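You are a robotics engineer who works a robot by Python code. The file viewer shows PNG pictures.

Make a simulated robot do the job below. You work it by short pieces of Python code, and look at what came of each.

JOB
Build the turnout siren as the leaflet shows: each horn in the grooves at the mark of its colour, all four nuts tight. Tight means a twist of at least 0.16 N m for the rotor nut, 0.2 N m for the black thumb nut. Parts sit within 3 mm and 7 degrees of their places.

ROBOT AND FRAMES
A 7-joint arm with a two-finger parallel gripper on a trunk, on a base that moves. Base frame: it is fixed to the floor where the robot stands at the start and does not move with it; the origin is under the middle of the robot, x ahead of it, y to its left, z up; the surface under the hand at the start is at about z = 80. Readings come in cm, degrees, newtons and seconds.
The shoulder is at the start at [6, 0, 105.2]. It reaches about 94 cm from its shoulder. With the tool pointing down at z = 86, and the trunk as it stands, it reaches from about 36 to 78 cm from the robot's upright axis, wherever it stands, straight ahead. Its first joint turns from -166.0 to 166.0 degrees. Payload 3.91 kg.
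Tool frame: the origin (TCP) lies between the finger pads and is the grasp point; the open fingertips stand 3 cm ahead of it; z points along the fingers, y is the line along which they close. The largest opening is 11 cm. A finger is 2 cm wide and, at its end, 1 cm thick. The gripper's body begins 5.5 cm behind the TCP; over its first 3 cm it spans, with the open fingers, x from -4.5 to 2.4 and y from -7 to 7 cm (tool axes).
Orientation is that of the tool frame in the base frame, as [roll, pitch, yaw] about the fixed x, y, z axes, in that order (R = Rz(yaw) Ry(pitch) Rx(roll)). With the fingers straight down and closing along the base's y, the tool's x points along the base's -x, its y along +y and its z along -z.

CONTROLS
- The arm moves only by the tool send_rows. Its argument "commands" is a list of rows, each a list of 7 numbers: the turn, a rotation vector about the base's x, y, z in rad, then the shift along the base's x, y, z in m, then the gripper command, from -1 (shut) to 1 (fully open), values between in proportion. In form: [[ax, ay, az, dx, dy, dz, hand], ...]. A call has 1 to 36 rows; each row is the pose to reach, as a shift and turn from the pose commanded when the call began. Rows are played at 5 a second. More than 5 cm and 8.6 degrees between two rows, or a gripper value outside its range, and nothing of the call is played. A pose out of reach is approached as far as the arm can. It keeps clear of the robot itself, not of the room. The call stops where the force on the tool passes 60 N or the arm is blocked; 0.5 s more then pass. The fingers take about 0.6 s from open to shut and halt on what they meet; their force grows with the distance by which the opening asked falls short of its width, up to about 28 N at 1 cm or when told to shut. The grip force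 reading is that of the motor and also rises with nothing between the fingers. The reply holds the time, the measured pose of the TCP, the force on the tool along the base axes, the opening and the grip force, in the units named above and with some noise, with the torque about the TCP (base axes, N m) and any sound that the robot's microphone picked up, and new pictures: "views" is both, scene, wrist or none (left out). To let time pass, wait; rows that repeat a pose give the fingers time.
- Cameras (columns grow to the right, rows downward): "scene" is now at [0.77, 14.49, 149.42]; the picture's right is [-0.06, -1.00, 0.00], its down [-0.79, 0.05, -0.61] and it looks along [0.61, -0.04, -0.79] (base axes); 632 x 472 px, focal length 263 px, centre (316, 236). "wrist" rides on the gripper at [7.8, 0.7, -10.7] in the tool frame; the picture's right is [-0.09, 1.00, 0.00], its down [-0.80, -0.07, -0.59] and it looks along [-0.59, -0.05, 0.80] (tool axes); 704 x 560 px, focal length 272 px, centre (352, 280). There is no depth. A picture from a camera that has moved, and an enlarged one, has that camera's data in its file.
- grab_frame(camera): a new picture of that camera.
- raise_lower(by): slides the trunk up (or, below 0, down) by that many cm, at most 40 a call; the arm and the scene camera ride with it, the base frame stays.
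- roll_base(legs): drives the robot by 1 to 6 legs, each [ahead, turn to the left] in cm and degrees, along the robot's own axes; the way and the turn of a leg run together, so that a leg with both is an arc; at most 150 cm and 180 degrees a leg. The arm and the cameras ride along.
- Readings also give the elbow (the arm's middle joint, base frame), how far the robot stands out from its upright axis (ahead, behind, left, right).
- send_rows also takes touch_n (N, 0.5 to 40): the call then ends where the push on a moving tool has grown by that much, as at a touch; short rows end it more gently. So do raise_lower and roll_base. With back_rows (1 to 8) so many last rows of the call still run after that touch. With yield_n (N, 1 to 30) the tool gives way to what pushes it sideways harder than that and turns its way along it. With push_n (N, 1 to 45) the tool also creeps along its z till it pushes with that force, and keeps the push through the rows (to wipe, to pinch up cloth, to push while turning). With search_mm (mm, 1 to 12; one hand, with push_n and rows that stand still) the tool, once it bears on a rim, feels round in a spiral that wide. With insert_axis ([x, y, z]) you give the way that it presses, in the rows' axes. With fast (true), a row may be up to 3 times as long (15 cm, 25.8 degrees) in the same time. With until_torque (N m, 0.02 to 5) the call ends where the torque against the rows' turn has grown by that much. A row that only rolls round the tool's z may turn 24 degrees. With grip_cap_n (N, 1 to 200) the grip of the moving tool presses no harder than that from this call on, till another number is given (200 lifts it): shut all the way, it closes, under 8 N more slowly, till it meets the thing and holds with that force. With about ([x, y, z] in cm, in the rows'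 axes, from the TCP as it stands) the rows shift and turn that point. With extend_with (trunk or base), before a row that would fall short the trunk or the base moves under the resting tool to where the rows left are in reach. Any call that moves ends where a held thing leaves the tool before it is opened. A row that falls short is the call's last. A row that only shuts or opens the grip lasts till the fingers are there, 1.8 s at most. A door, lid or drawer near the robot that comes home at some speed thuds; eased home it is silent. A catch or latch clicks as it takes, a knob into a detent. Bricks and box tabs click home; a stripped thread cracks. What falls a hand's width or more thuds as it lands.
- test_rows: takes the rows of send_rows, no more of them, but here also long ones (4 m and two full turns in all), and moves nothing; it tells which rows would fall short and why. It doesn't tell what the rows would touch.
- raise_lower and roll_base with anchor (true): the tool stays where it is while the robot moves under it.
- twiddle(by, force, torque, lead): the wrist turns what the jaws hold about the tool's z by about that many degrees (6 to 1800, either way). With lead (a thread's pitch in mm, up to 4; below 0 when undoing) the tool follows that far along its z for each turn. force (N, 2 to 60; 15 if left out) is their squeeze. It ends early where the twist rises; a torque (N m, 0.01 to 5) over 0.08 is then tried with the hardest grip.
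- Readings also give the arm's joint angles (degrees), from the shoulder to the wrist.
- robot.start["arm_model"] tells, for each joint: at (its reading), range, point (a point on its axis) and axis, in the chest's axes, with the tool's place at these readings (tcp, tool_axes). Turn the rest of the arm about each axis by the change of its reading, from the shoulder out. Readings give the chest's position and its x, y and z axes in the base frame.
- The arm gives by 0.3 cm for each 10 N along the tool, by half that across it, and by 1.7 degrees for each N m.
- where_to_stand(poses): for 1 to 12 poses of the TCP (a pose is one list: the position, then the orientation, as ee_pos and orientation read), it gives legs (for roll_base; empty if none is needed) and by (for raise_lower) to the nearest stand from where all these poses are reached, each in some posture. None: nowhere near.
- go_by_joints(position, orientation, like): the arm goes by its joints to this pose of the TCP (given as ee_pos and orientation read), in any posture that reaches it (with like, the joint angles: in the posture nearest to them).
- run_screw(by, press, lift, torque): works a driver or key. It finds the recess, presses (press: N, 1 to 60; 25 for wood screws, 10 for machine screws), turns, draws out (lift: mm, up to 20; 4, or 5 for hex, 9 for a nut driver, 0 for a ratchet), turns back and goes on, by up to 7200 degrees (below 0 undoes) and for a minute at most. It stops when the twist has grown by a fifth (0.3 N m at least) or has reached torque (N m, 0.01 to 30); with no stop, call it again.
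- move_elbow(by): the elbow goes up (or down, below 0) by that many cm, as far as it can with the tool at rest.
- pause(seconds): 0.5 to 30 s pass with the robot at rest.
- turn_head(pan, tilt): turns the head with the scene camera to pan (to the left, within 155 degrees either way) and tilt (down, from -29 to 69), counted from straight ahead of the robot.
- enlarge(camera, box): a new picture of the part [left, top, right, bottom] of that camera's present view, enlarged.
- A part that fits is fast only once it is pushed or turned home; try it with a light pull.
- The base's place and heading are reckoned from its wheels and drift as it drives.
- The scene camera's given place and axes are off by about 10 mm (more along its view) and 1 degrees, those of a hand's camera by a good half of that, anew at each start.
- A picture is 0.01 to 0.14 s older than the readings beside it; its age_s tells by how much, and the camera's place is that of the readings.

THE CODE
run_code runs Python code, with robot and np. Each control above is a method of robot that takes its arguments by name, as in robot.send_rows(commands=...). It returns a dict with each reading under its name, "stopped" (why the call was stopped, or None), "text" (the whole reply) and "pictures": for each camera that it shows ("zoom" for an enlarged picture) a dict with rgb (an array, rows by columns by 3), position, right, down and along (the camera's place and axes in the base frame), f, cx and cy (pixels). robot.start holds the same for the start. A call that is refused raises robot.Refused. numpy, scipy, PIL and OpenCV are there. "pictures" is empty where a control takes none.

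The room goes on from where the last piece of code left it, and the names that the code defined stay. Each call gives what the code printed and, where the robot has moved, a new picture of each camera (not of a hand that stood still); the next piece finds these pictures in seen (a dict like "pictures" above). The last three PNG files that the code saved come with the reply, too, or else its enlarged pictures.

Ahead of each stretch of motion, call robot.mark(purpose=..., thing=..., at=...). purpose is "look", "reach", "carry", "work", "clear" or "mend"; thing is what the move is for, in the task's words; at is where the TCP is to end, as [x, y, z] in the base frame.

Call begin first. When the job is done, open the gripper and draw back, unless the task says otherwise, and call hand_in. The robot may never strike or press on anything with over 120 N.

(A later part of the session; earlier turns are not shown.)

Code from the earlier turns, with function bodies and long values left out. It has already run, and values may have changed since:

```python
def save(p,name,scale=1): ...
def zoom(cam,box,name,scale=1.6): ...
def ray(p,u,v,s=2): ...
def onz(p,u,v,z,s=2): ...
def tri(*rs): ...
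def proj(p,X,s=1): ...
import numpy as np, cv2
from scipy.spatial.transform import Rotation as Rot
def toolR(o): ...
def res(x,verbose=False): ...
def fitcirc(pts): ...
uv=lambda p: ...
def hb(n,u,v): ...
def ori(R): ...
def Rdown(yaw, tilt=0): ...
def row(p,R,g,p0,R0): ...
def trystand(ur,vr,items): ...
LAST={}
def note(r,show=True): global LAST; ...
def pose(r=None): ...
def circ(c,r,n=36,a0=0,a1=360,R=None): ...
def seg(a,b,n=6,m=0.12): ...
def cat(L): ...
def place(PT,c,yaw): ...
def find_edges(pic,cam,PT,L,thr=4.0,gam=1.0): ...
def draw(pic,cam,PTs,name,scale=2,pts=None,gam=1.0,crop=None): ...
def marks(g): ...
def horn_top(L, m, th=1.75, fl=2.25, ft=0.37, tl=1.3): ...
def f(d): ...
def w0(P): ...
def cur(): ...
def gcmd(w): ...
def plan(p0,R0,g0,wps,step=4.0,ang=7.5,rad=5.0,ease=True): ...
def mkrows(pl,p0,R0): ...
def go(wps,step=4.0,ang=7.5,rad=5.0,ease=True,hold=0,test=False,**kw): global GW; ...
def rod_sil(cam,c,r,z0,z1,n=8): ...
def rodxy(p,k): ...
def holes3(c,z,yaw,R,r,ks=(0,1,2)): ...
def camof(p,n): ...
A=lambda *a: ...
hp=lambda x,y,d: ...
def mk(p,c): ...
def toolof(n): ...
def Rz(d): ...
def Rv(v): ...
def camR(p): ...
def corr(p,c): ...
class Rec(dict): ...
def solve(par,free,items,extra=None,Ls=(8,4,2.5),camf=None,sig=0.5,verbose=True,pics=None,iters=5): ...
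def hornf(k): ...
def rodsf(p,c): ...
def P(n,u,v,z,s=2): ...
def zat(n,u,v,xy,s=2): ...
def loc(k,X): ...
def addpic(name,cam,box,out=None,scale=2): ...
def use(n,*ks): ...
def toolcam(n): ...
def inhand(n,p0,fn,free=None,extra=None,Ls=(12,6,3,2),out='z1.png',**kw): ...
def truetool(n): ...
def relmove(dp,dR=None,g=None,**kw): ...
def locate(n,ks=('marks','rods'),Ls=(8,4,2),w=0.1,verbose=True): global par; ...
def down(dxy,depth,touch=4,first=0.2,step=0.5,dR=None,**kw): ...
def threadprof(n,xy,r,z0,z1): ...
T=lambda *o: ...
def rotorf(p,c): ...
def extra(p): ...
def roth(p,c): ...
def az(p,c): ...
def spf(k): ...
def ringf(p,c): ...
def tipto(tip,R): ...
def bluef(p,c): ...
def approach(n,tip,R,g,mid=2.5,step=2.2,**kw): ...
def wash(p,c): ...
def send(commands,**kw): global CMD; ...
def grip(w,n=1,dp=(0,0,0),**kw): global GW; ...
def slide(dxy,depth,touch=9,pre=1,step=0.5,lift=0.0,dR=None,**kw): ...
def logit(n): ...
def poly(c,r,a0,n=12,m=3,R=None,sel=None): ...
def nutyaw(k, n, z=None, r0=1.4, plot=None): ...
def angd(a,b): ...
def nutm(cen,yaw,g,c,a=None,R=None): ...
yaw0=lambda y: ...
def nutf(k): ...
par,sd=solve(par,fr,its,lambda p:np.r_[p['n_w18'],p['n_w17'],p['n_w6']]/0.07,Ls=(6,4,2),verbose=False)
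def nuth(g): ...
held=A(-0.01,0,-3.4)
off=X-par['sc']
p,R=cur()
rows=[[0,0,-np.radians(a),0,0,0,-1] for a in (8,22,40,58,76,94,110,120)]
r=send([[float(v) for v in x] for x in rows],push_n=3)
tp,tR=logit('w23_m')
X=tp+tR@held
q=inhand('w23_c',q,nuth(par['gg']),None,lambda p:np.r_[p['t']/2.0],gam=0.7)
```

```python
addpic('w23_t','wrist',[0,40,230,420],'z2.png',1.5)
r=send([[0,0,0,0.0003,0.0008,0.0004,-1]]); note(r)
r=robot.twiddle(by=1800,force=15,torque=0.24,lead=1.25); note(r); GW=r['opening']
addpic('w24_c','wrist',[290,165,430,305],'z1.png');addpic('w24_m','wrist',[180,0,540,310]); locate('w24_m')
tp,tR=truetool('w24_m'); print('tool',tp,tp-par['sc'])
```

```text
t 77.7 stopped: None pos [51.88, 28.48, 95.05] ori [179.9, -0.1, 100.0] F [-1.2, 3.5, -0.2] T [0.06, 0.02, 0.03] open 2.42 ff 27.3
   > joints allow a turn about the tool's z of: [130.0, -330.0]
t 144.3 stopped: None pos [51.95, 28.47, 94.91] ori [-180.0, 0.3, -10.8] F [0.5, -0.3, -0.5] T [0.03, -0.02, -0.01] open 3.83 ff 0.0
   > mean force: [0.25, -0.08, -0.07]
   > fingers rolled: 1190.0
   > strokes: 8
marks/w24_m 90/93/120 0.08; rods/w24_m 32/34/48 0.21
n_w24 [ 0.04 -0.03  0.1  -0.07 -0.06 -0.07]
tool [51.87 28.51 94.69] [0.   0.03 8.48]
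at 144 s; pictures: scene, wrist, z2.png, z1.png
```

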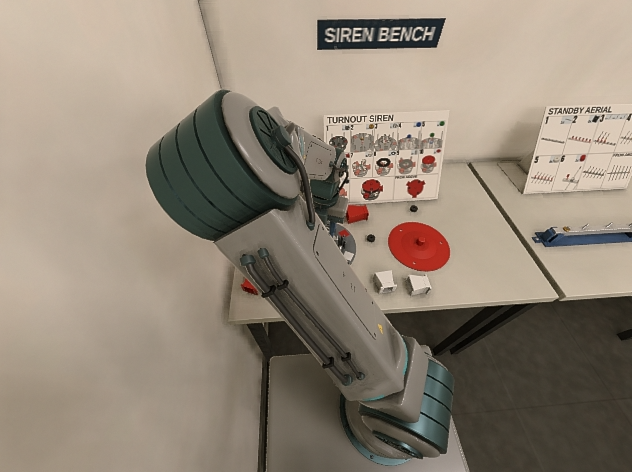

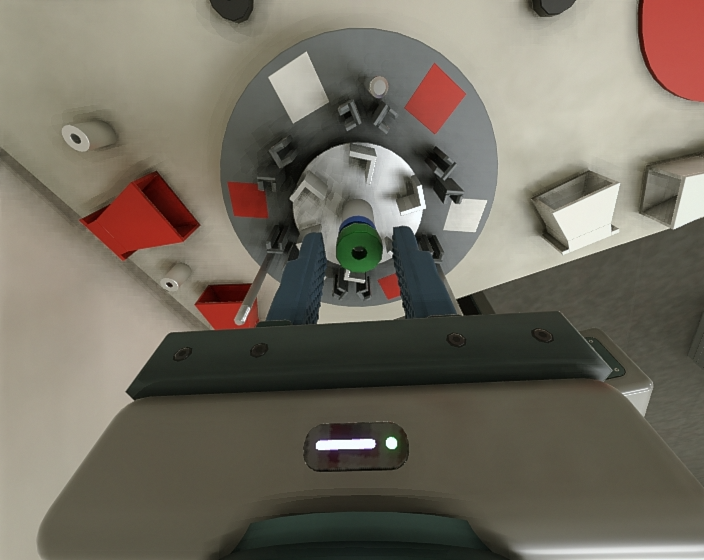

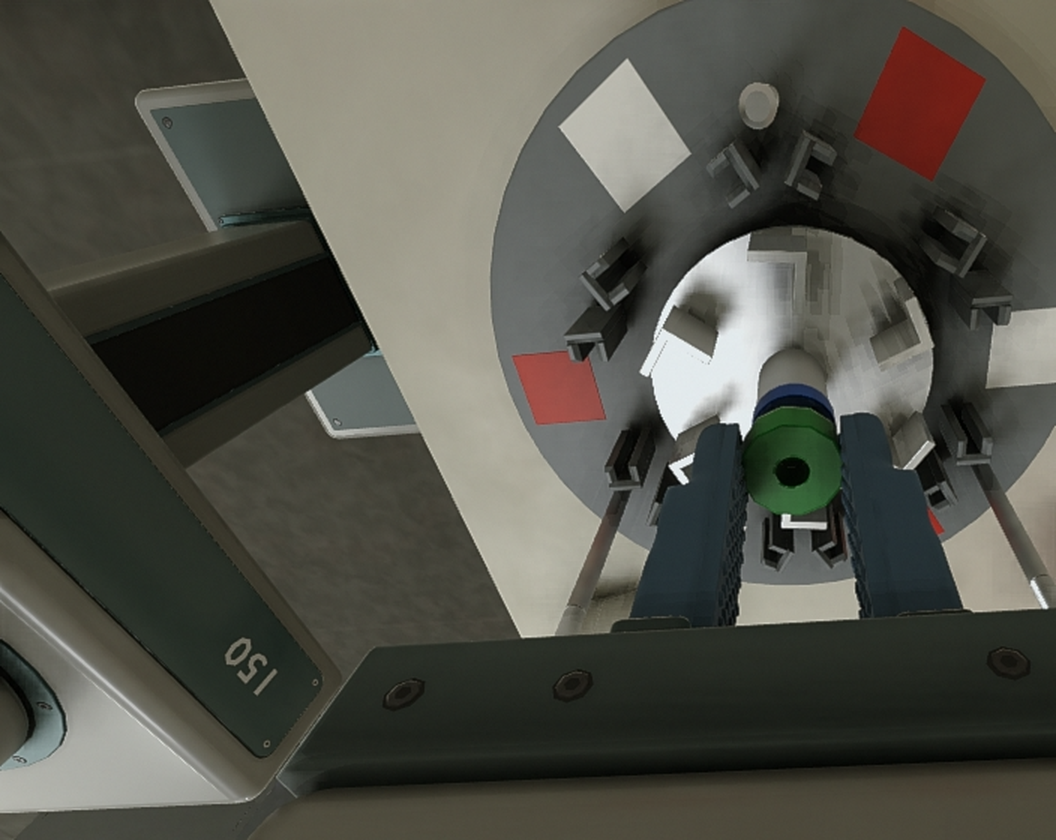

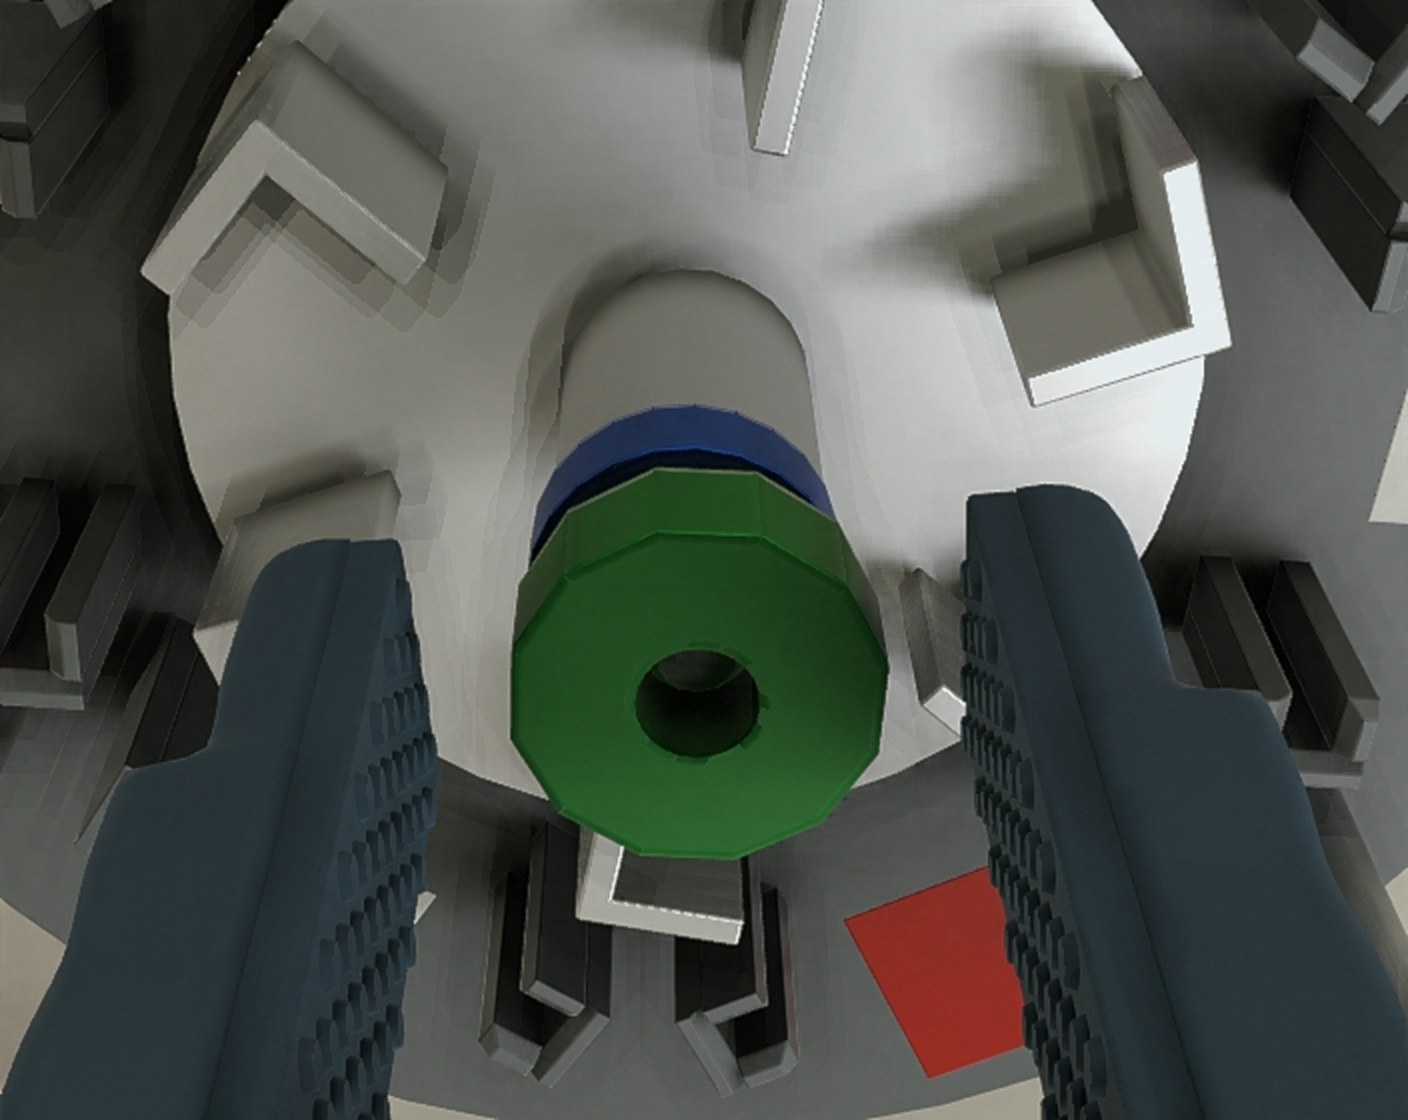

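```python
print(LAST['text']); print(uv(LAST['elbow']))
q=inhand('w24_c',dict(c=A(-0.01,0,-2.0),t=A(0,0),y=A(-7.)),nuth(par['gg']),['c','y'],None,gam=0.7)
c=camof(par,'w24_c'); print('nut top',zat('w24_c',697,702,par['sc']),'plate',par['sc'][2])
for nm,(u,v) in dict(top=(250/0.75,802/0.75),bot=(338/0.75,680/0.75),top2=(0,510/0.75),bot2=(0,235/0.75)).items():
    o,d=ray(camof(par,'w23_t'),u,v)
    for uu in (26,27,28): X=o+d*(uu-uv(o)[0])/uv(d)[0]; print(nm,uv(X))
```

```text
time: 144.3
ee_pos: [51.95, 28.47, 94.91]
orientation: [-180.0, 0.3, -10.8]
wrist_force: [0.5, -0.3, -0.5]
mean force: [0.25, -0.08, -0.07]
wrist_torque: [0.03, -0.02, -0.01]
opening: 3.83
finger_force: 0.0
joint angles: [-61.8, 36.3, -64.7, 119.8, 43.0, 51.9, 172.9]
elbow: [23.57, 35.05, 134.75]
trunk travel left (down, up): [-49.7, 11.3]
robot x, y, heading: [6.64, 12.51, 9.8]
stands out: [56.9, 25.9, 27.2, 25.8]
chest position: [6.88, 12.44, 105.02]
chest axes: [[0.9849, 0.1733, 0.0], [-0.1733, 0.9849, -0.0002], [0.0, 0.0002, 1.0]]
head pan, tilt: [-3.5, 52.1]
fingers rolled: 1190.0
strokes: 8
[ 29.3   30.42 134.75]
h/w24_c 27/30/30 0.42
c [-0.1, 0.036, -1.886] +- [0.01 0.   0.02]
t [0.0, 0.0] +- None
y [-7.772] +- [0.85]
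nut top (np.float64(92.642), np.float64(0.004)) plate 86.21151053622384
top [26.   -1.03 89.27]
top [27.   -0.11 89.83]
top [28.    0.8  90.39]
bot [26.   -0.86 81.3 ]
bot [27.    0.05 82.12]
bot [28.    0.96 82.94]
top2 [26.   16.54 87.62]
top2 [27.   16.88 88.23]
top2 [28.   17.22 88.84]
bot2 [26.   24.81 80.91]
bot2 [27.   24.88 81.75]
bot2 [28.   24.95 82.58]
at 144 s; pictures: z1.png
```

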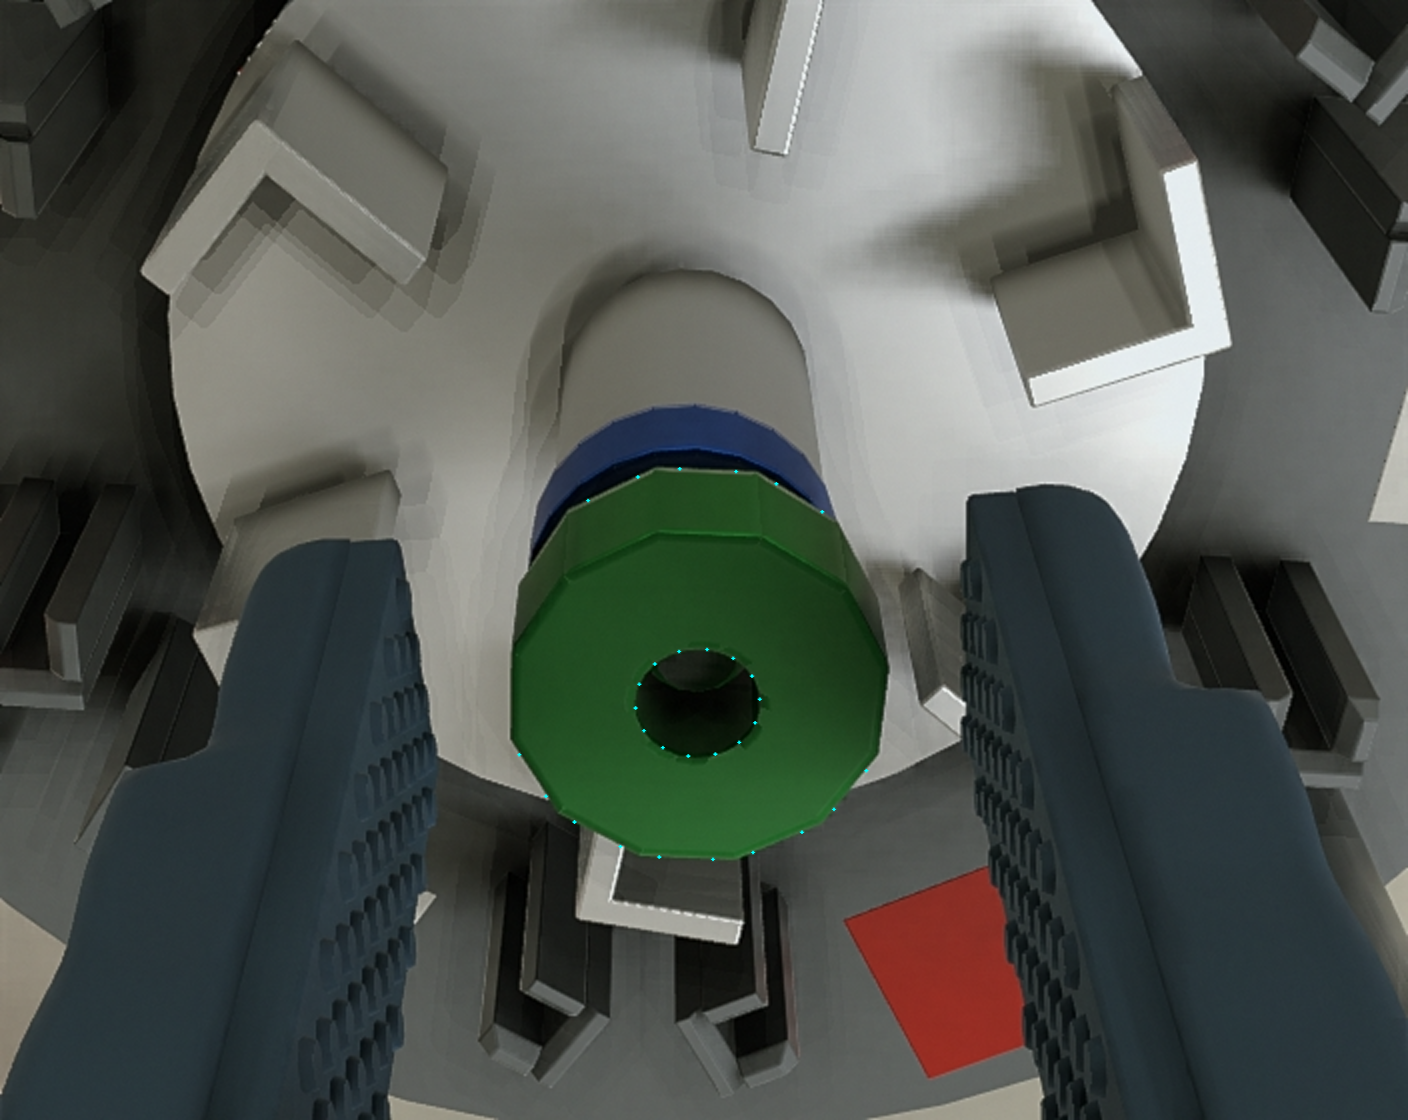

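```python
def rollrows(deg,g,step=23.0):
    n=int(np.ceil(abs(deg)/step))+1; w=np.ones(n); w[0]=0.6; w[-1]=0.45; a=np.cumsum(w)/w.sum()*deg
    return [[0,0,float(np.radians(x)),0,0,0,gcmd(g)] for x in a]
rows=rollrows(210,3.83); print(robot.test_rows(commands=rows)['text'])
r=send(rows); note(r); print(r['joint angles'],r['elbow'])
addpic('w25_m','wrist',[180,0,540,310]); locate('w25_m'); tp,tR=truetool('w25_m'); print('tool',tp-par['sc'],tR[:,2]*57.3)
```

```text
every row is in reach
t 147.0 stopped: None pos [51.89, 28.39, 94.8] ori [-179.9, 0.2, -160.5] F [0.7, -0.5, 0.1] T [0.0, 0.01, -0.05] open 3.83 ff 0.1
   > joints allow a turn about the tool's z of: [230.0, -230.0]
[-24.6, 20.6, -15.9, 120.0, 8.2, 40.4, -6.2] [27.39, 22.07, 139.77]
marks/w25_m 106/107/120 0.07; rods/w25_m 24/35/48 0.27
n_w25 [-0.02 -0.04  0.06  0.06 -0.02 -0.1 ]
tool [ 0.11 -0.05  8.49] [-0.21  0.04 57.3 ]
at 147 s; pictures: scene, wrist, 297_zoom.png
```

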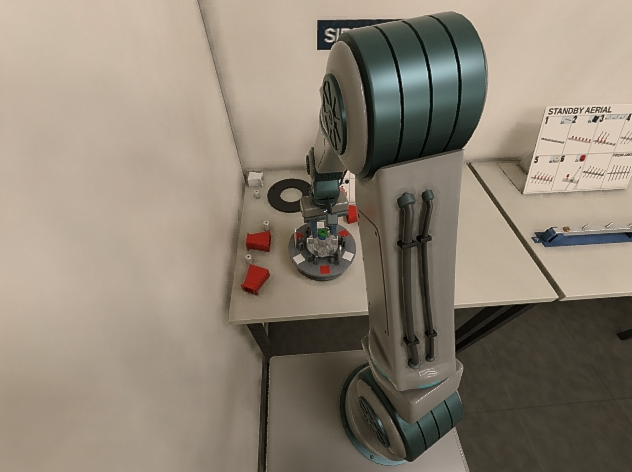

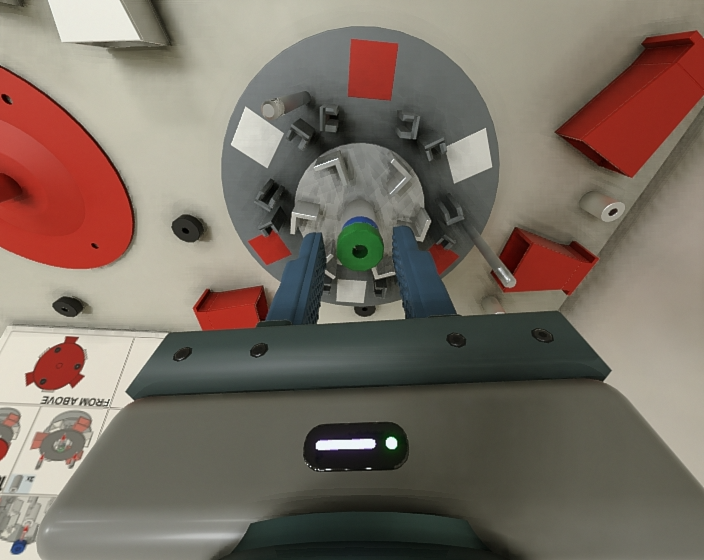

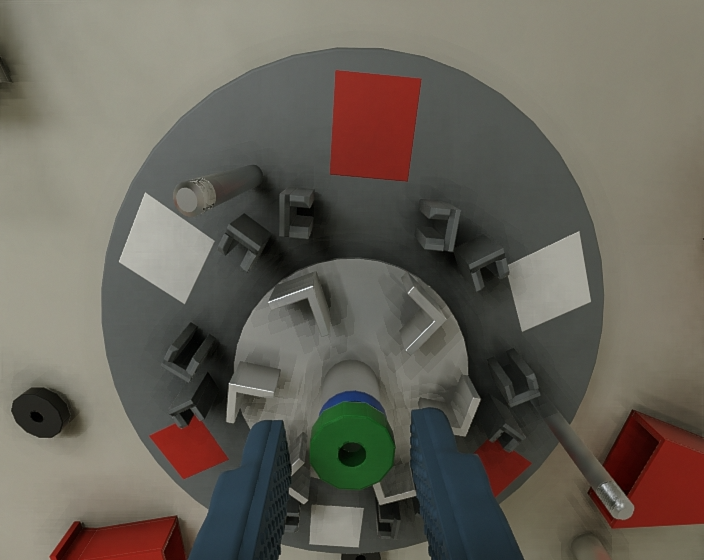

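```python
r=send([[0,0,0,-0.0008,0.0004,-0.0005,gcmd(3.4)]])
r=robot.twiddle(by=500,force=15,torque=0.24,lead=1.25); note(r); GW=r['opening']; print(r['joint angles'],r['elbow'])
addpic('w26_c','wrist',[290,165,430,305],'z1.png',1.5);addpic('w26_m','wrist',[180,0,540,310]); locate('w26_m')
tp,tR=truetool('w26_m'); print('tool',tp,tp-par['sc'])
```

```text
t 164.2 stopped: the twist at the wrist rose to the torque asked for pos [51.86, 28.4, 94.71] ori [179.9, -0.2, 2.4] F [-0.4, 1.0, -0.2] T [0.04, -0.02, -0.01] open 4.12 ff 0.0
   > mean force: [-0.1, -0.08, 0.08]
   > fingers rolled: 182.0
   > strokes: 3
   > stopped: the twist at the wrist rose to the torque asked for
[-59.0, 33.1, -59.9, 120.2, 38.9, 48.6, 163.3] [23.72, 33.41, 135.85]
marks/w26_m 105/106/120 0.10; rods/w26_m 29/30/48 0.11
n_w26 [ 0.02 -0.    0.14 -0.05 -0.06 -0.02]
tool [51.84 28.5  94.59] [-0.03  0.02  8.38]
at 164 s; pictures: scene, wrist, z1.png
```

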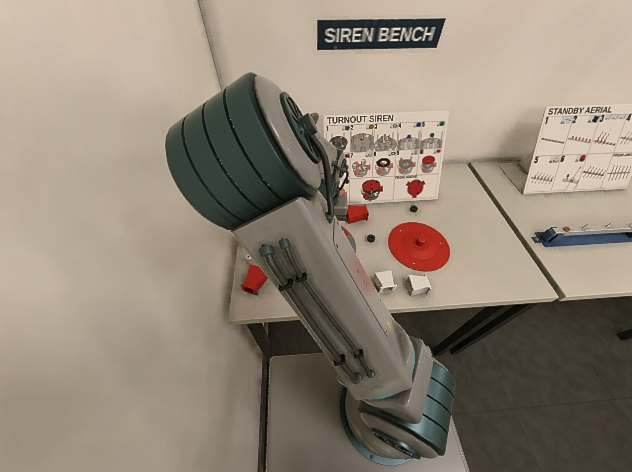

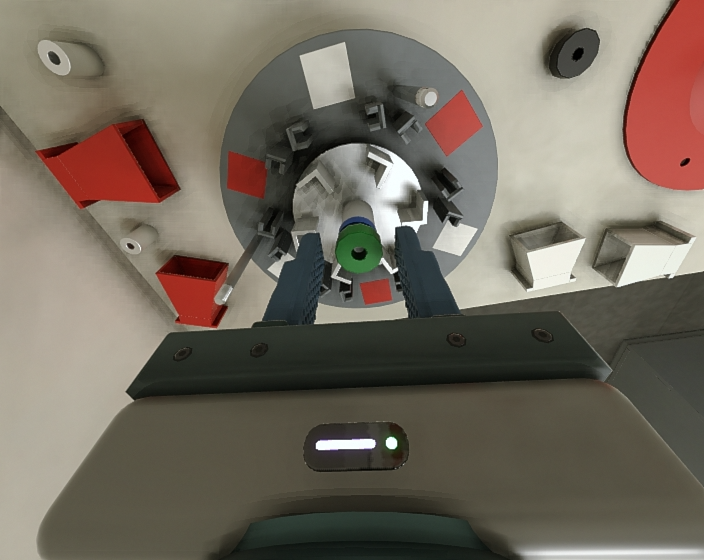

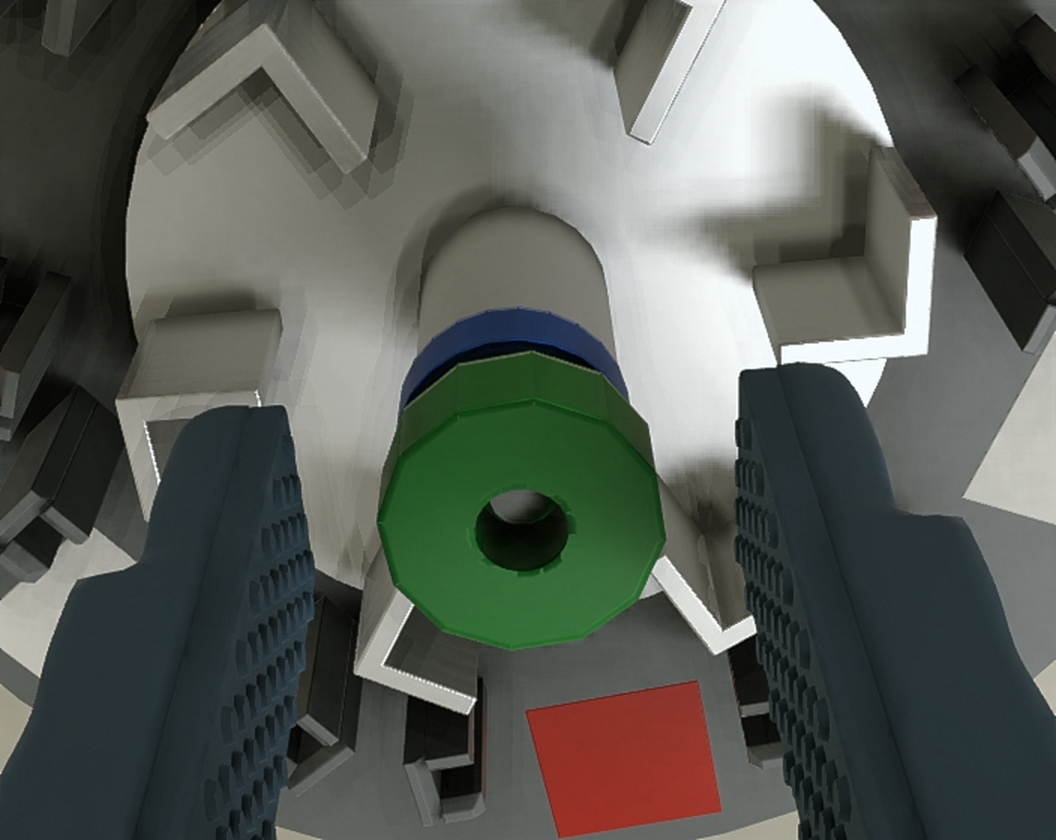

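```python
print('nut top',zat('w26_c',696,707,par['sc']))
sc=par['sc']; sy=par['syaw'][0]
def sl(X,a): return Rz(-(sy+a))@(np.array(X)-sc)
b1=P('w7_p',502,321,sc[2]);b2=P('w7_p',661,566,sc[2]); print('back wall base',sl(b1,180),sl(b2,180),sl(P('w7_p',932,273,sc[2]),120))
print('height',zat('w7_p',434,392,b1)[0]-sc[2],zat('w7_p',633,687,b2)[0]-sc[2])
for a,b in [((957,333),(802,283)),((817,669),(741,414)),((1187,453),(893,325)),((1145,542),(878,362)),((1076,690),(848,427)),((1042,782),(834,463)),((895,709),(773,429))]:
    X,e=T(('w7_p',*a),('w4_p',*b)); print(a,sl(X,120),e)
for uvv in [(1145,434),(1033,376),(997,464),(932,618),(1076,690),(1145,542),(1187,453),(996,353),(855,686),(909,665)]:
    print(uvv,[sl(P('w7_p',*uvv,sc[2]+h),120)[:2] for h in(2.3,2.6)])
print('feet',[sl(P('w24_c',*u,sc[2]),a) for u,a in(((1290,562),240),)])
for u in [(1162,524),(1229,583)]: pass
for u in [(1157,493),(1185,492),(1231,488),(1258,485)]: print('w4_c foot',sl(P('w4_c',*u,sc[2]),60))
for u in [(117,579),(145,577),(187,574),(213,572)]: print('w4_c foot',sl(P('w4_c',*u,sc[2]),240))
```

```text
nut top (np.float64(92.621), np.float64(0.003))
back wall base [ 6.34 -2.66  0.  ] [ 5.26 -2.65  0.  ] [6.34 2.64 0.  ]
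height 2.718489463776166 2.721489463776166
(957, 333) [6.23 2.51 0.78] [0.01, 0.01]
(817, 669) [5.27 2.66 2.9 ] [0.0, 0.0]
(1187, 453) [6.35 1.78 2.62] [0.0, 0.0]
(1145, 542) [6.06 1.77 2.54] [0.01, 0.01]
(1076, 690) [5.55 1.79 2.64] [0.0, 0.0]
(1042, 782) [5.29 1.81 2.96] [0.0, 0.0]
(895, 709) [5.31 2.39 3.16] [0.0, 0.0]
(1145, 434) [array([6.32, 1.89]), array([6.34, 1.93])]
(1033, 376) [array([6.31, 2.33]), array([6.33, 2.36])]
(997, 464) [array([6.03, 2.32]), array([6.05, 2.35])]
(932, 618) [array([5.5 , 2.32]), array([5.54, 2.35])]
(1076, 690) [array([5.51, 1.74]), array([5.55, 1.78])]
(1145, 542) [array([6.03, 1.74]), array([6.05, 1.78])]
(1187, 453) [array([6.33, 1.73]), array([6.35, 1.78])]
(996, 353) [array([6.32, 2.47]), array([6.34, 2.5 ])]
(855, 686) [array([5.19, 2.47]), array([5.23, 2.5 ])]
(909, 665) [array([5.33, 2.33]), array([5.37, 2.35])]
feet [array([ 6.15, -1.79,  0.  ])]
w4_c foot [ 5.26 -1.78  0.  ]
w4_c foot [ 5.57 -1.8   0.  ]
w4_c foot [ 6.06 -1.8   0.  ]
w4_c foot [ 6.35 -1.79  0.  ]
w4_c foot [6.34 1.79 0.  ]
w4_c foot [6.02 1.79 0.  ]
w4_c foot [5.54 1.8  0.  ]
w4_c foot [5.24 1.8  0.  ]
at 164 s; pictures: none, as the robot has not moved
```

```python
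XH=3.1
def hgrasp(k,xh=XH): a=np.radians(par[k][2]); return np.array([par[k][0]+xh*np.cos(a),par[k][1]+xh*np.sin(a)])
g=hgrasp('R3'); p,R=cur(); y3=par['R3'][2]
robot.mark(purpose='clear',thing='green rotor nut',at=[float(p[0]),float(p[1]),100])
robot.mark(purpose='reach',thing='first red horn',at=[float(g[0]),float(g[1]),84.3])
go([(p+[0,0,3],Rdown(-172),4.2,1),(p+[-0.5,1,7],Rdown(-135),4.8,2.5),([47,38,101],Rdown(-75),5.8,4),([g[0]+0.5,g[1]-1,96],Rdown(-25),6.2,3),([g[0],g[1],89.5],Rdown(y3),6.2)],ang=8.3)
print(LAST['elbow'])
addpic('w27_h','wrist',[230,60,490,300],'z1.png');addpic('w27_m','wrist',[0,60,330,340])
```

```text
t 169.5 stopped: None pos [40.47, 46.93, 89.29] ori [-179.8, -0.1, 166.9] F [-0.2, -0.4, -0.8] T [0.02, -0.02, -0.03] open 6.16 ff 0.1
   > joints allow a turn about the tool's z of: [160.0, -290.0]
   at [40.43 46.94 89.27] err [-0.09  0.04 -0.23] rot err [-0.18 -0.03 -0.04] j [-56.8, 29.2, -19.7, 118.8, 16.6, 34.9, 48.8] rows 23
[22.38, 33.11, 136.45]
at 170 s; pictures: scene, wrist, z1.png
```

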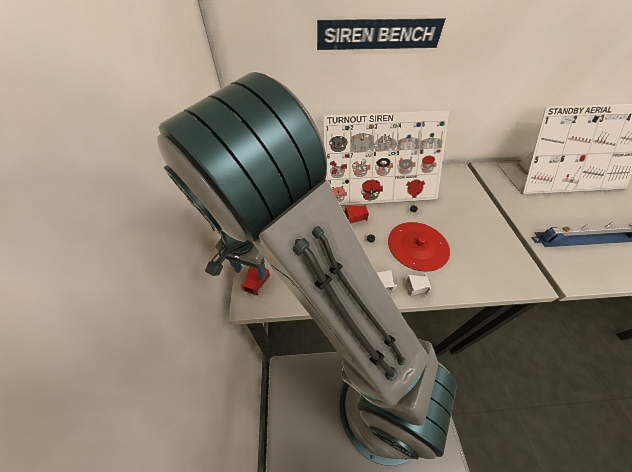

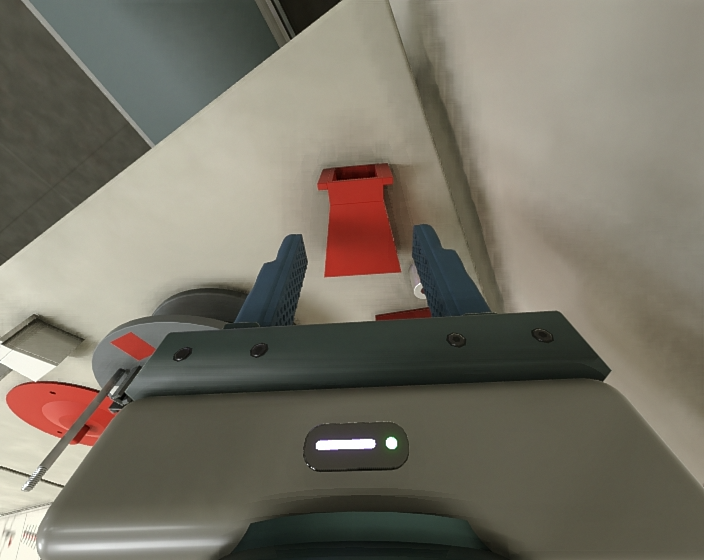

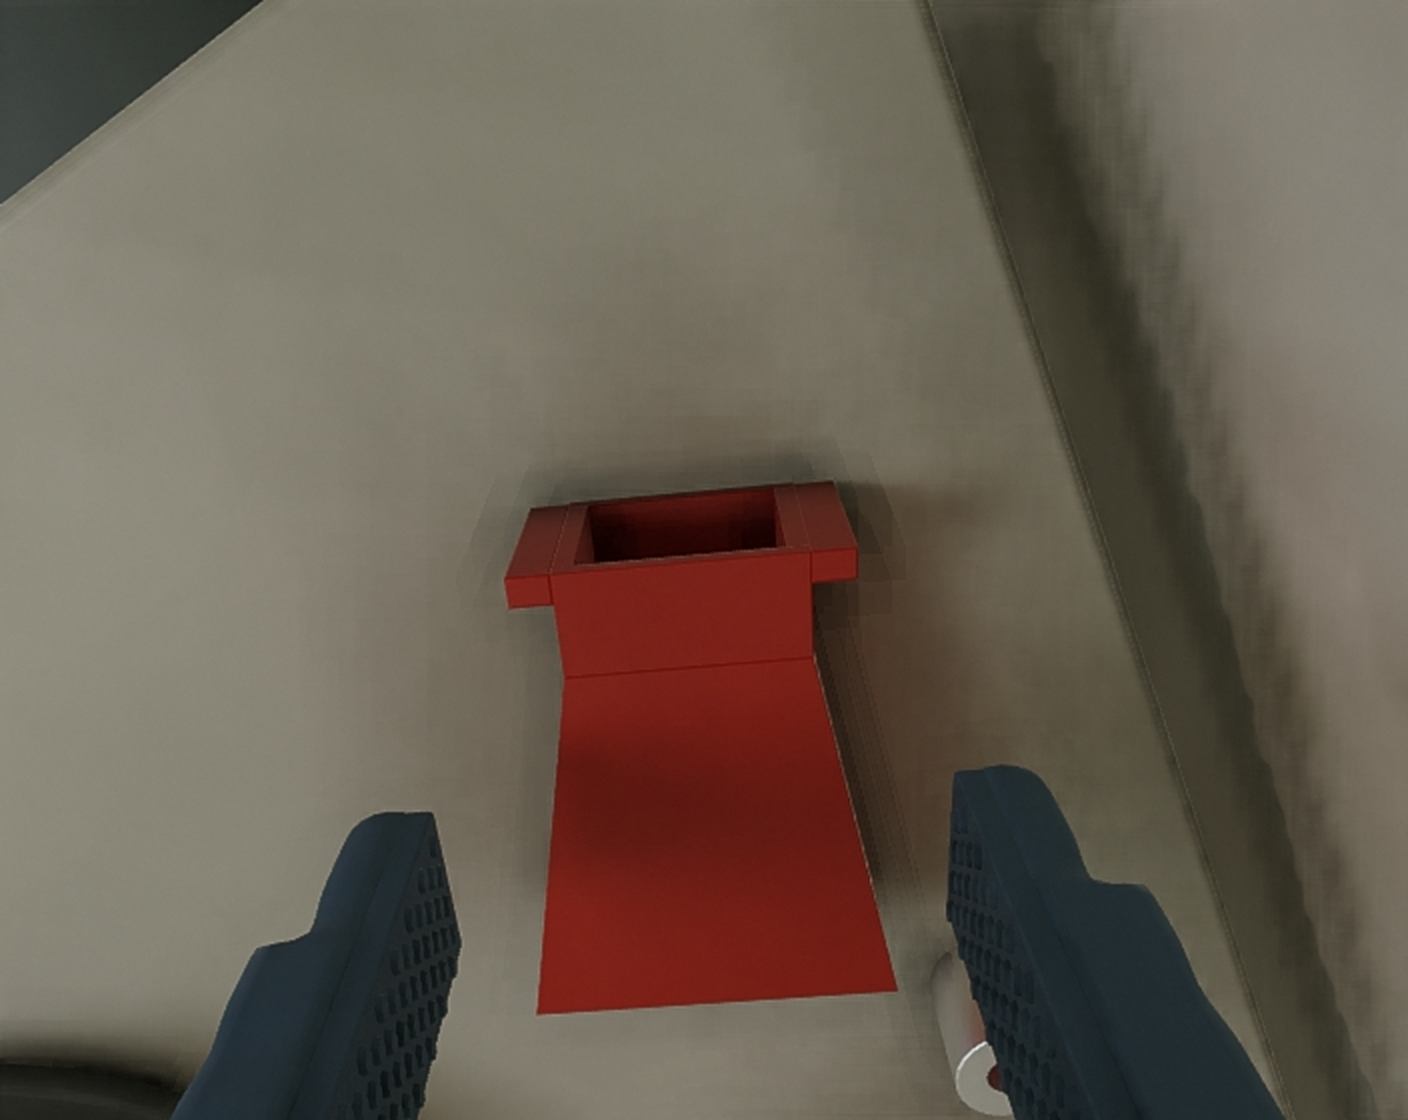

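```python
def hornm(c0,R,g,side='flange'):
    L,m,th,tl,fl,ft,H=g
    S=[seg((L,-m,0),(L,m,0),10,0.06),seg((tl,th,0),(L,m,0),8),seg((tl,-th,0),(L,-m,0),8)]
    for s in(1,-1):
        S+=[seg((ft,s*th,0),(tl,s*th,0),3,0.2),seg((0,s*fl,0),(ft,s*fl,0),2,0.3)]
        if side=='flange': S+=[seg((ft,s*th,0),(ft,s*fl,0),2,0.3),seg((0,s*fl,0),(0,s*fl,-H),6)]
        else: S+=[seg((L,s*m,0),(L,s*m,-H),6)]
    if side=='flange': S+=[seg((0,-fl,-H),(0,fl,-H),10,0.04)]
    else: S+=[seg((L,-m,-H),(L,m,-H),10,0.04),seg((0,-fl,0),(0,fl,0),10,0.04)]
    Pp,Tt=cat(S); return Pp@R.T+c0,Tt@R.T
GR=A(7.05,2.95,1.7,1.4,2.3,0.4,3.6); GWH=A(5.03,2.5,1.7,1.4,2.3,0.4,3.6)
def hornh(side): return lambda p,c:hornm(p['c'],Rv([*p['t'],0])@Rz(p['y'][0]),p['g'],side)
def guess(k,n):
    tp,tR=truetool(n); M=tR.T@Rz(par[k][2]); e=Rot.from_matrix(M@Rz(-np.degrees(np.arctan2(M[1,0],M[0,0])))).as_rotvec()*57.3
    return dict(c=tR.T@(np.array([*par[k][:2],83.6])-tp),t=e[:2].copy(),y=A(np.degrees(np.arctan2(M[1,0],M[0,0]))),g=(GR if k[0]=='R' else GWH).copy())
q0=guess('R3','w27_h'); print(q0)
q=inhand('w27_h',q0,hornh('flange'),None,lambda p:np.r_[(p['t']-q0['t'])/0.1,(p['c'][2]-q0['c'][2])/0.08,(p['g']-GR)/[.03,.03,.03,.05,.02,.02,.03]])
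```

```text
{'c': array([-3.01, -0.01, -5.67]), 't': array([0.17, 0.07]), 'y': array([0.04]), 'g': array([7.05, 2.95, 1.7 , 1.4 , 2.3 , 0.4 , 3.6 ])}
h/w27_h 60/62/62 0.13
c [-2.889, 0.015, -5.744] +- [0.02 0.   0.05]
t [0.207, 0.063] +- [0.09 0.09]
y [0.182] +- [0.07]
g [7.029, 2.944, 1.705, 1.365, 2.306, 0.396, 3.59] +- [0.02 0.01 0.01 0.04 0.01 0.01 0.03]
at 170 s; pictures: z1.png
```

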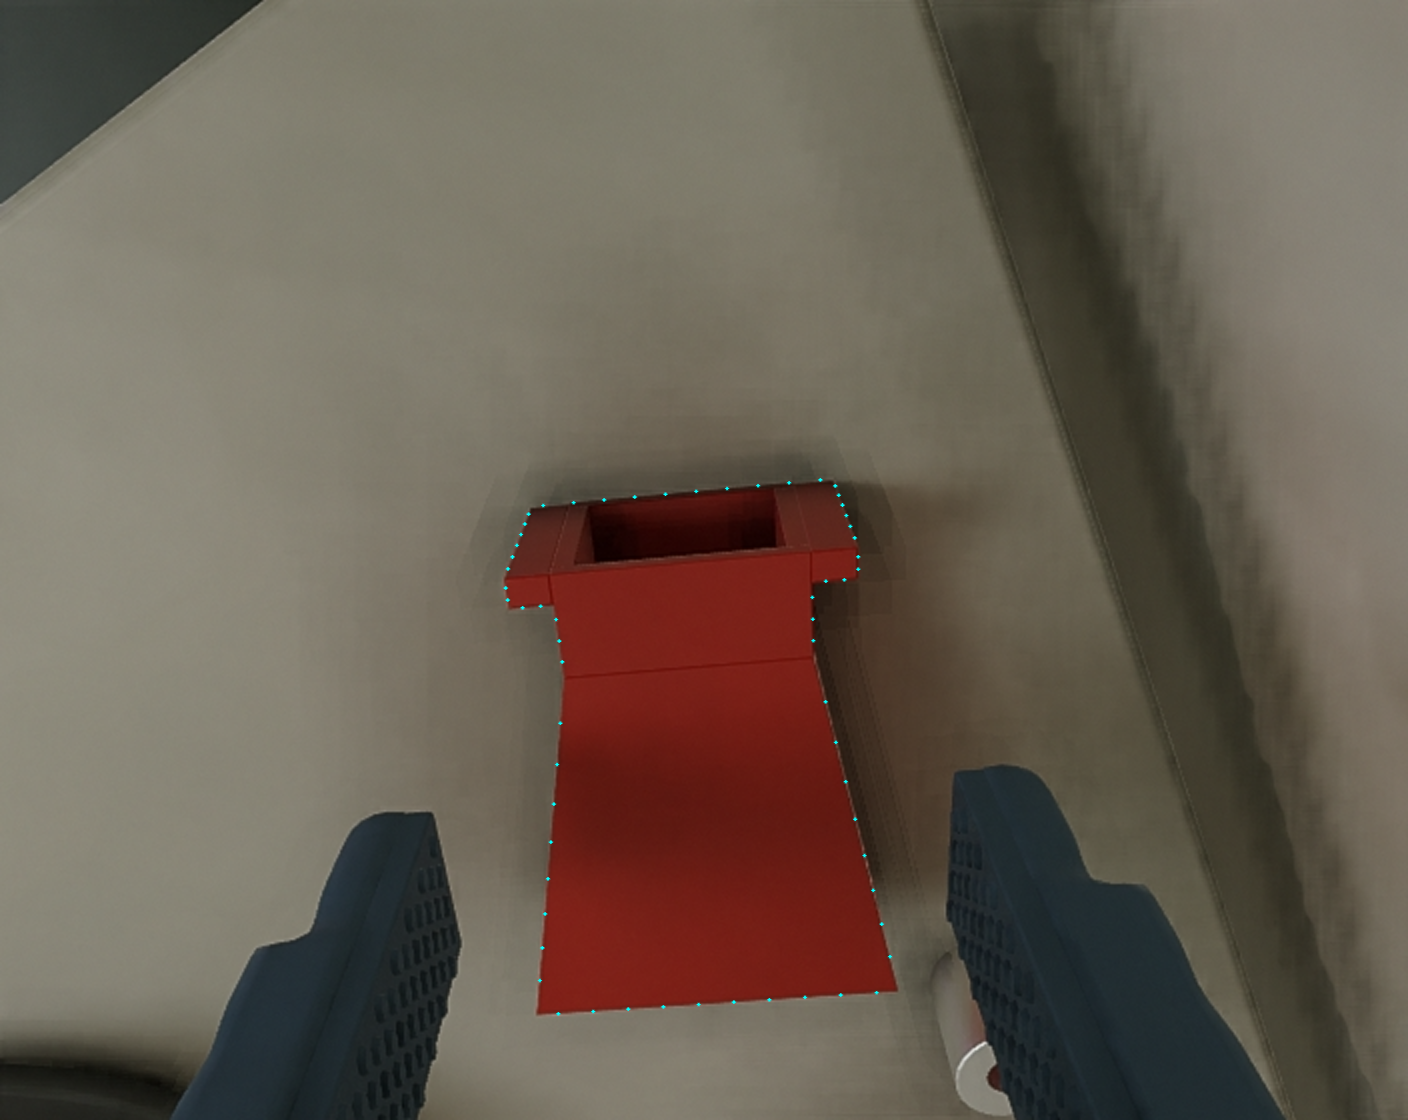

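```python
GR=A(7.02,2.942,1.703,1.38,2.302,0.4,3.6)
def graspmove(n,q,cdes,ydes,g,Rt=None,mid=2.0):
    tp,tR=truetool(n); p,R=cur()
    dy=q['y'][0]-ydes; yaw=np.degrees(np.arctan2(tR[1,1],tR[0,1]))-90+dy
    Rt=Rdown(yaw) if Rt is None else Rt
    Rf=Rt@np.diag([-1.,1,-1]); d=tp+tR@q['c']-Rf@np.array(cdes)-tp; print('d',d,'yaw',yaw)
    return go([(p+[d[0],d[1],d[2]+mid],Rt,g),(p+d,Rt,g)],step=2.0,rad=1.0)
graspmove('w27_h',q,(-3.1,0,-0.7),0,5.8)
grip(0)
addpic('w28_h','wrist',[230,100,490,330])
def hprior(q0,st=1.5): return lambda p:(p['t']-q0['t'])/st
qh=dict(c=A(-3.1,0,-0.7),t=A(0,0),y=A(0.),g=GR.copy())
q=inhand('w28_h',qh,hornh('flange'),['c','t','y'],hprior(qh))
```

```text
d [ 0.21 -0.04 -5.05] yaw -12.936253712549004
t 170.9 stopped: None pos [40.61, 46.83, 84.17] ori [-179.8, 0.0, 166.9] F [-0.1, 0.1, -0.9] T [-0.02, -0.02, -0.03] open 5.75 ff 0.0
   > joints allow a turn about the tool's z of: [170.0, -290.0]
   at [40.75 46.77 84.16] err [ 0.11 -0.13 -0.06] rot err [-0.18 -0.11 -0.22] j [-53.5, 35.4, -16.1, 119.2, 19.8, 28.1, 45.7] rows 5
t 171.9 stopped: None pos [40.65, 46.81, 84.16] ori [-179.9, -0.2, 166.8] F [-0.5, -0.1, 1.2] T [-0.04, 0.02, 0.03] open 4.51 ff 28.2
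   > mean force: [-0.15, 0.07, 0.31]
   > joints allow a turn about the tool's z of: [170.0, -290.0]
h/w28_h 59/62/62 0.16
c [-3.149, -0.007, -0.582] +- [0.   0.   0.01]
t [0.165, -0.242] +- [0.12 0.08]
y [0.173] +- [0.06]
g [7.02, 2.942, 1.703, 1.38, 2.302, 0.4, 3.6] +- None
at 172 s; pictures: scene, wrist, z1.png
```

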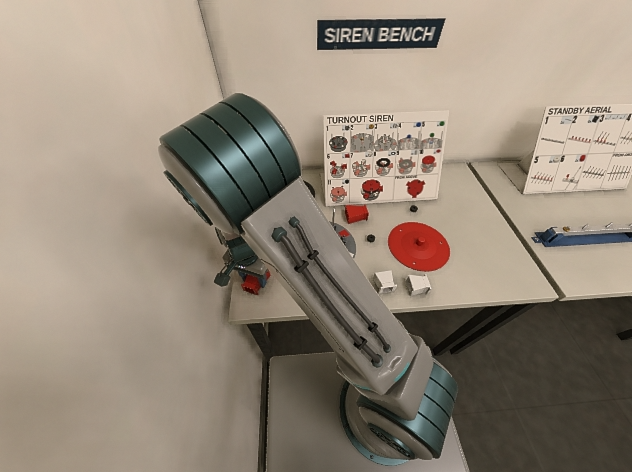

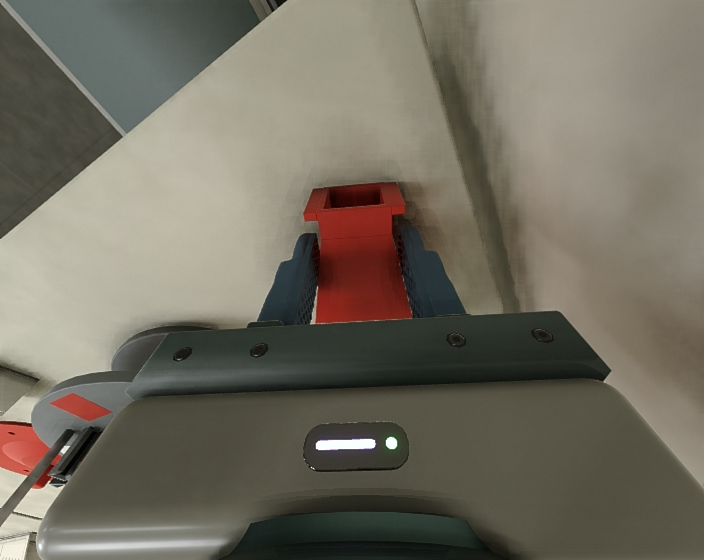

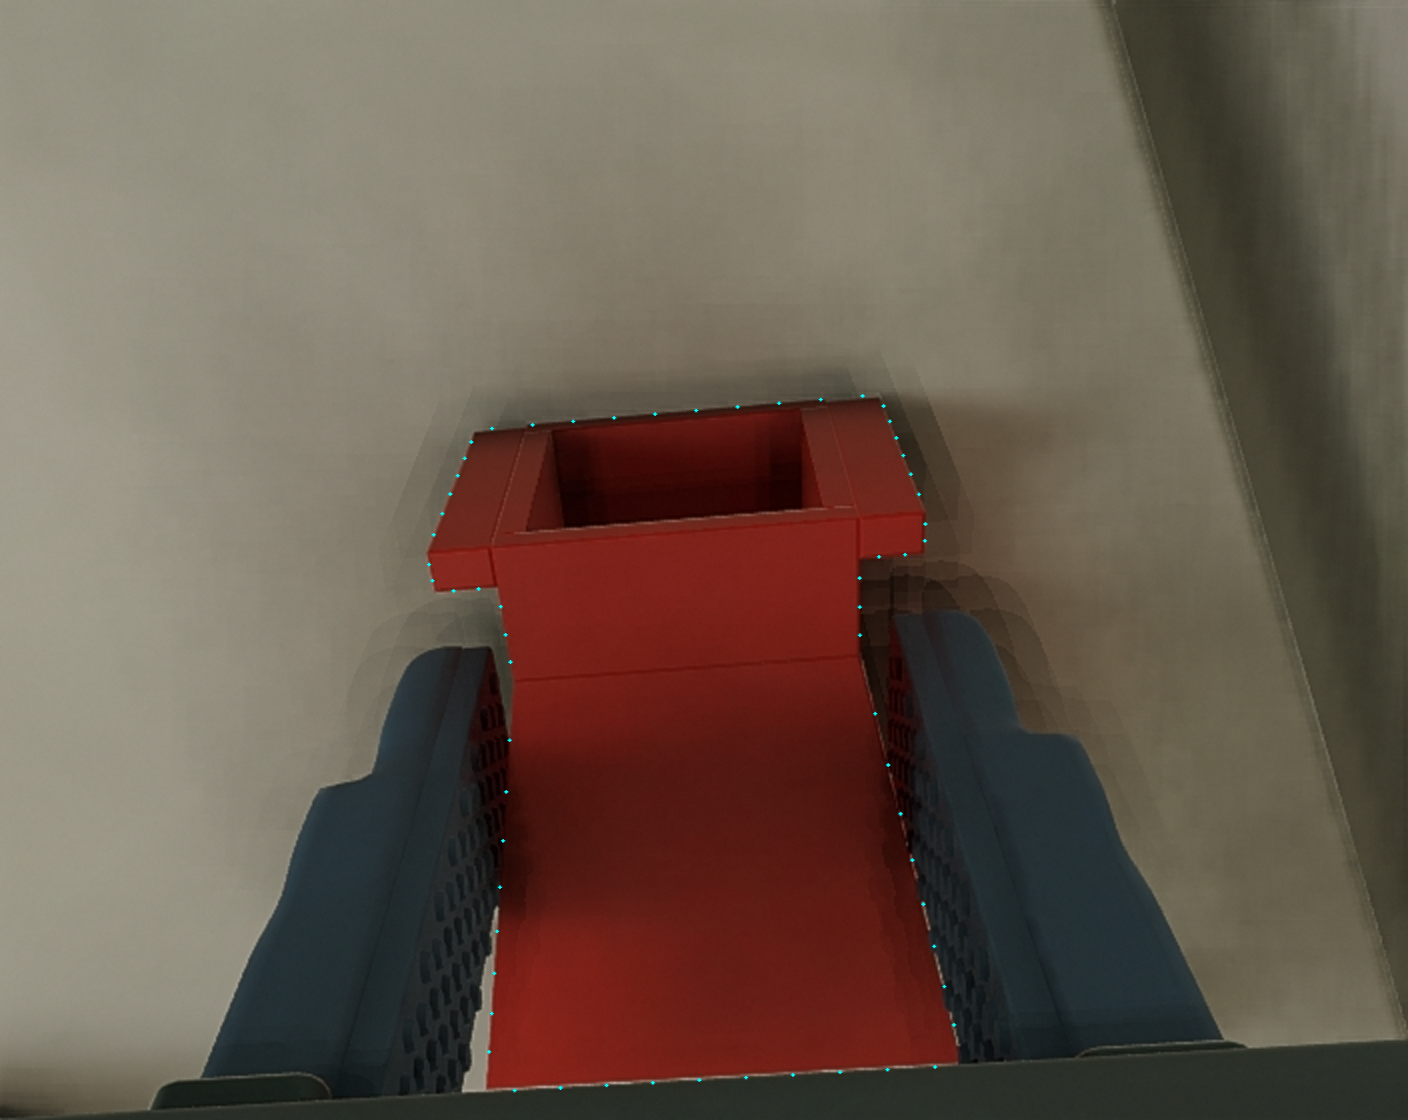

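```python
FL=np.diag([-1.,1,-1])
def slotpose(q,ang,h):
    """tool pose that puts the held horn in the slot at ang (from the plate's yaw), its bottom h above the plate"""
    Rs=Rz(par['syaw'][0]+ang); o=par['sc']+Rs@A(5.6,0,3.6+h)
    Rh=Rv([*q['t'],0])@Rz(q['y'][0]); Rf=Rs@Rh.T
    return o-Rf@q['c'],Rf@FL
def hornerr(n,q,ang):
    tp,tR=truetool(n); Rs=Rz(par['syaw'][0]+ang); Rh=tR@Rv([*q['t'],0])@Rz(q['y'][0])
    b=tp+tR@q['c']+Rh@A(0.2,0,-3.6); e=Rs.T@(b-par['sc'])-A(5.8,0,0); rv=np.degrees(Rot.from_matrix(Rs.T@Rh).as_rotvec())
    print('flange foot: radial %.3f lateral %.3f height %.3f'%tuple(e),'roll,pitch,yaw',rv)
    return Rs@e,Rs@Rh.T,b
p,R=cur(); pt,Rt=slotpose(q,300,3.6)
robot.mark(purpose='carry',thing='first red horn into the grooves at a red mark',at=[float(v) for v in slotpose(q,300,0)[0]])
go([(p+[0.5,-2,18],Rdown(-18),0,8),([pt[0],pt[1],102.5],Rt,0,3),(pt,Rt,0)])
addpic('w29_h','wrist',[230,100,490,330]);addpic('w29_m','wrist',[150,0,570,320],'z2.png')
locate('w29_m'); logit('w29_m')
q=inhand('w29_h',q,hornh('flange'),['c','t','y'],hprior(q)); e,dR,b=hornerr('w29_h',q,300)
```

```text
t 175.4 stopped: None pos [57.49, 21.69, 94.34] ori [-179.9, -0.5, 130.0] F [-0.2, 0.3, 0.1] T [0.0, -0.01, 0.03] open 4.51 ff 27.6
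   > joints allow a turn about the tool's z of: [170.0, -290.0]
   at [57.56 21.65 94.26] err [ 0.03 -0.15  0.28] rot err [ 0.08 -0.14 -0.01] j [-28.5, 28.6, -35.0, 113.2, 23.1, 45.5, 40.1] rows 15
marks/w29_m 47/49/120 0.05; rods/w29_m 24/24/48 0.09
n_w29 [-0.01 -0.09 -0.04  0.09 -0.   -0.1 ]
   true-cmd [ 0.    0.08 -0.78] read-cmd [ 0.08 -0.01 -0.74]
h/w29_h 58/62/62 0.16
c [-3.143, -0.007, -0.588] +- [0.   0.   0.01]
t [0.184, -0.22] +- [0.11 0.08]
y [0.146] +- [0.06]
g [7.02, 2.942, 1.703, 1.38, 2.302, 0.4, 3.6] +- None
flange foot: radial 0.015 lateral -0.065 height 3.847 roll,pitch,yaw [0.12 0.09 0.04]
at 175 s; pictures: scene, wrist, z2.png, z1.png
```

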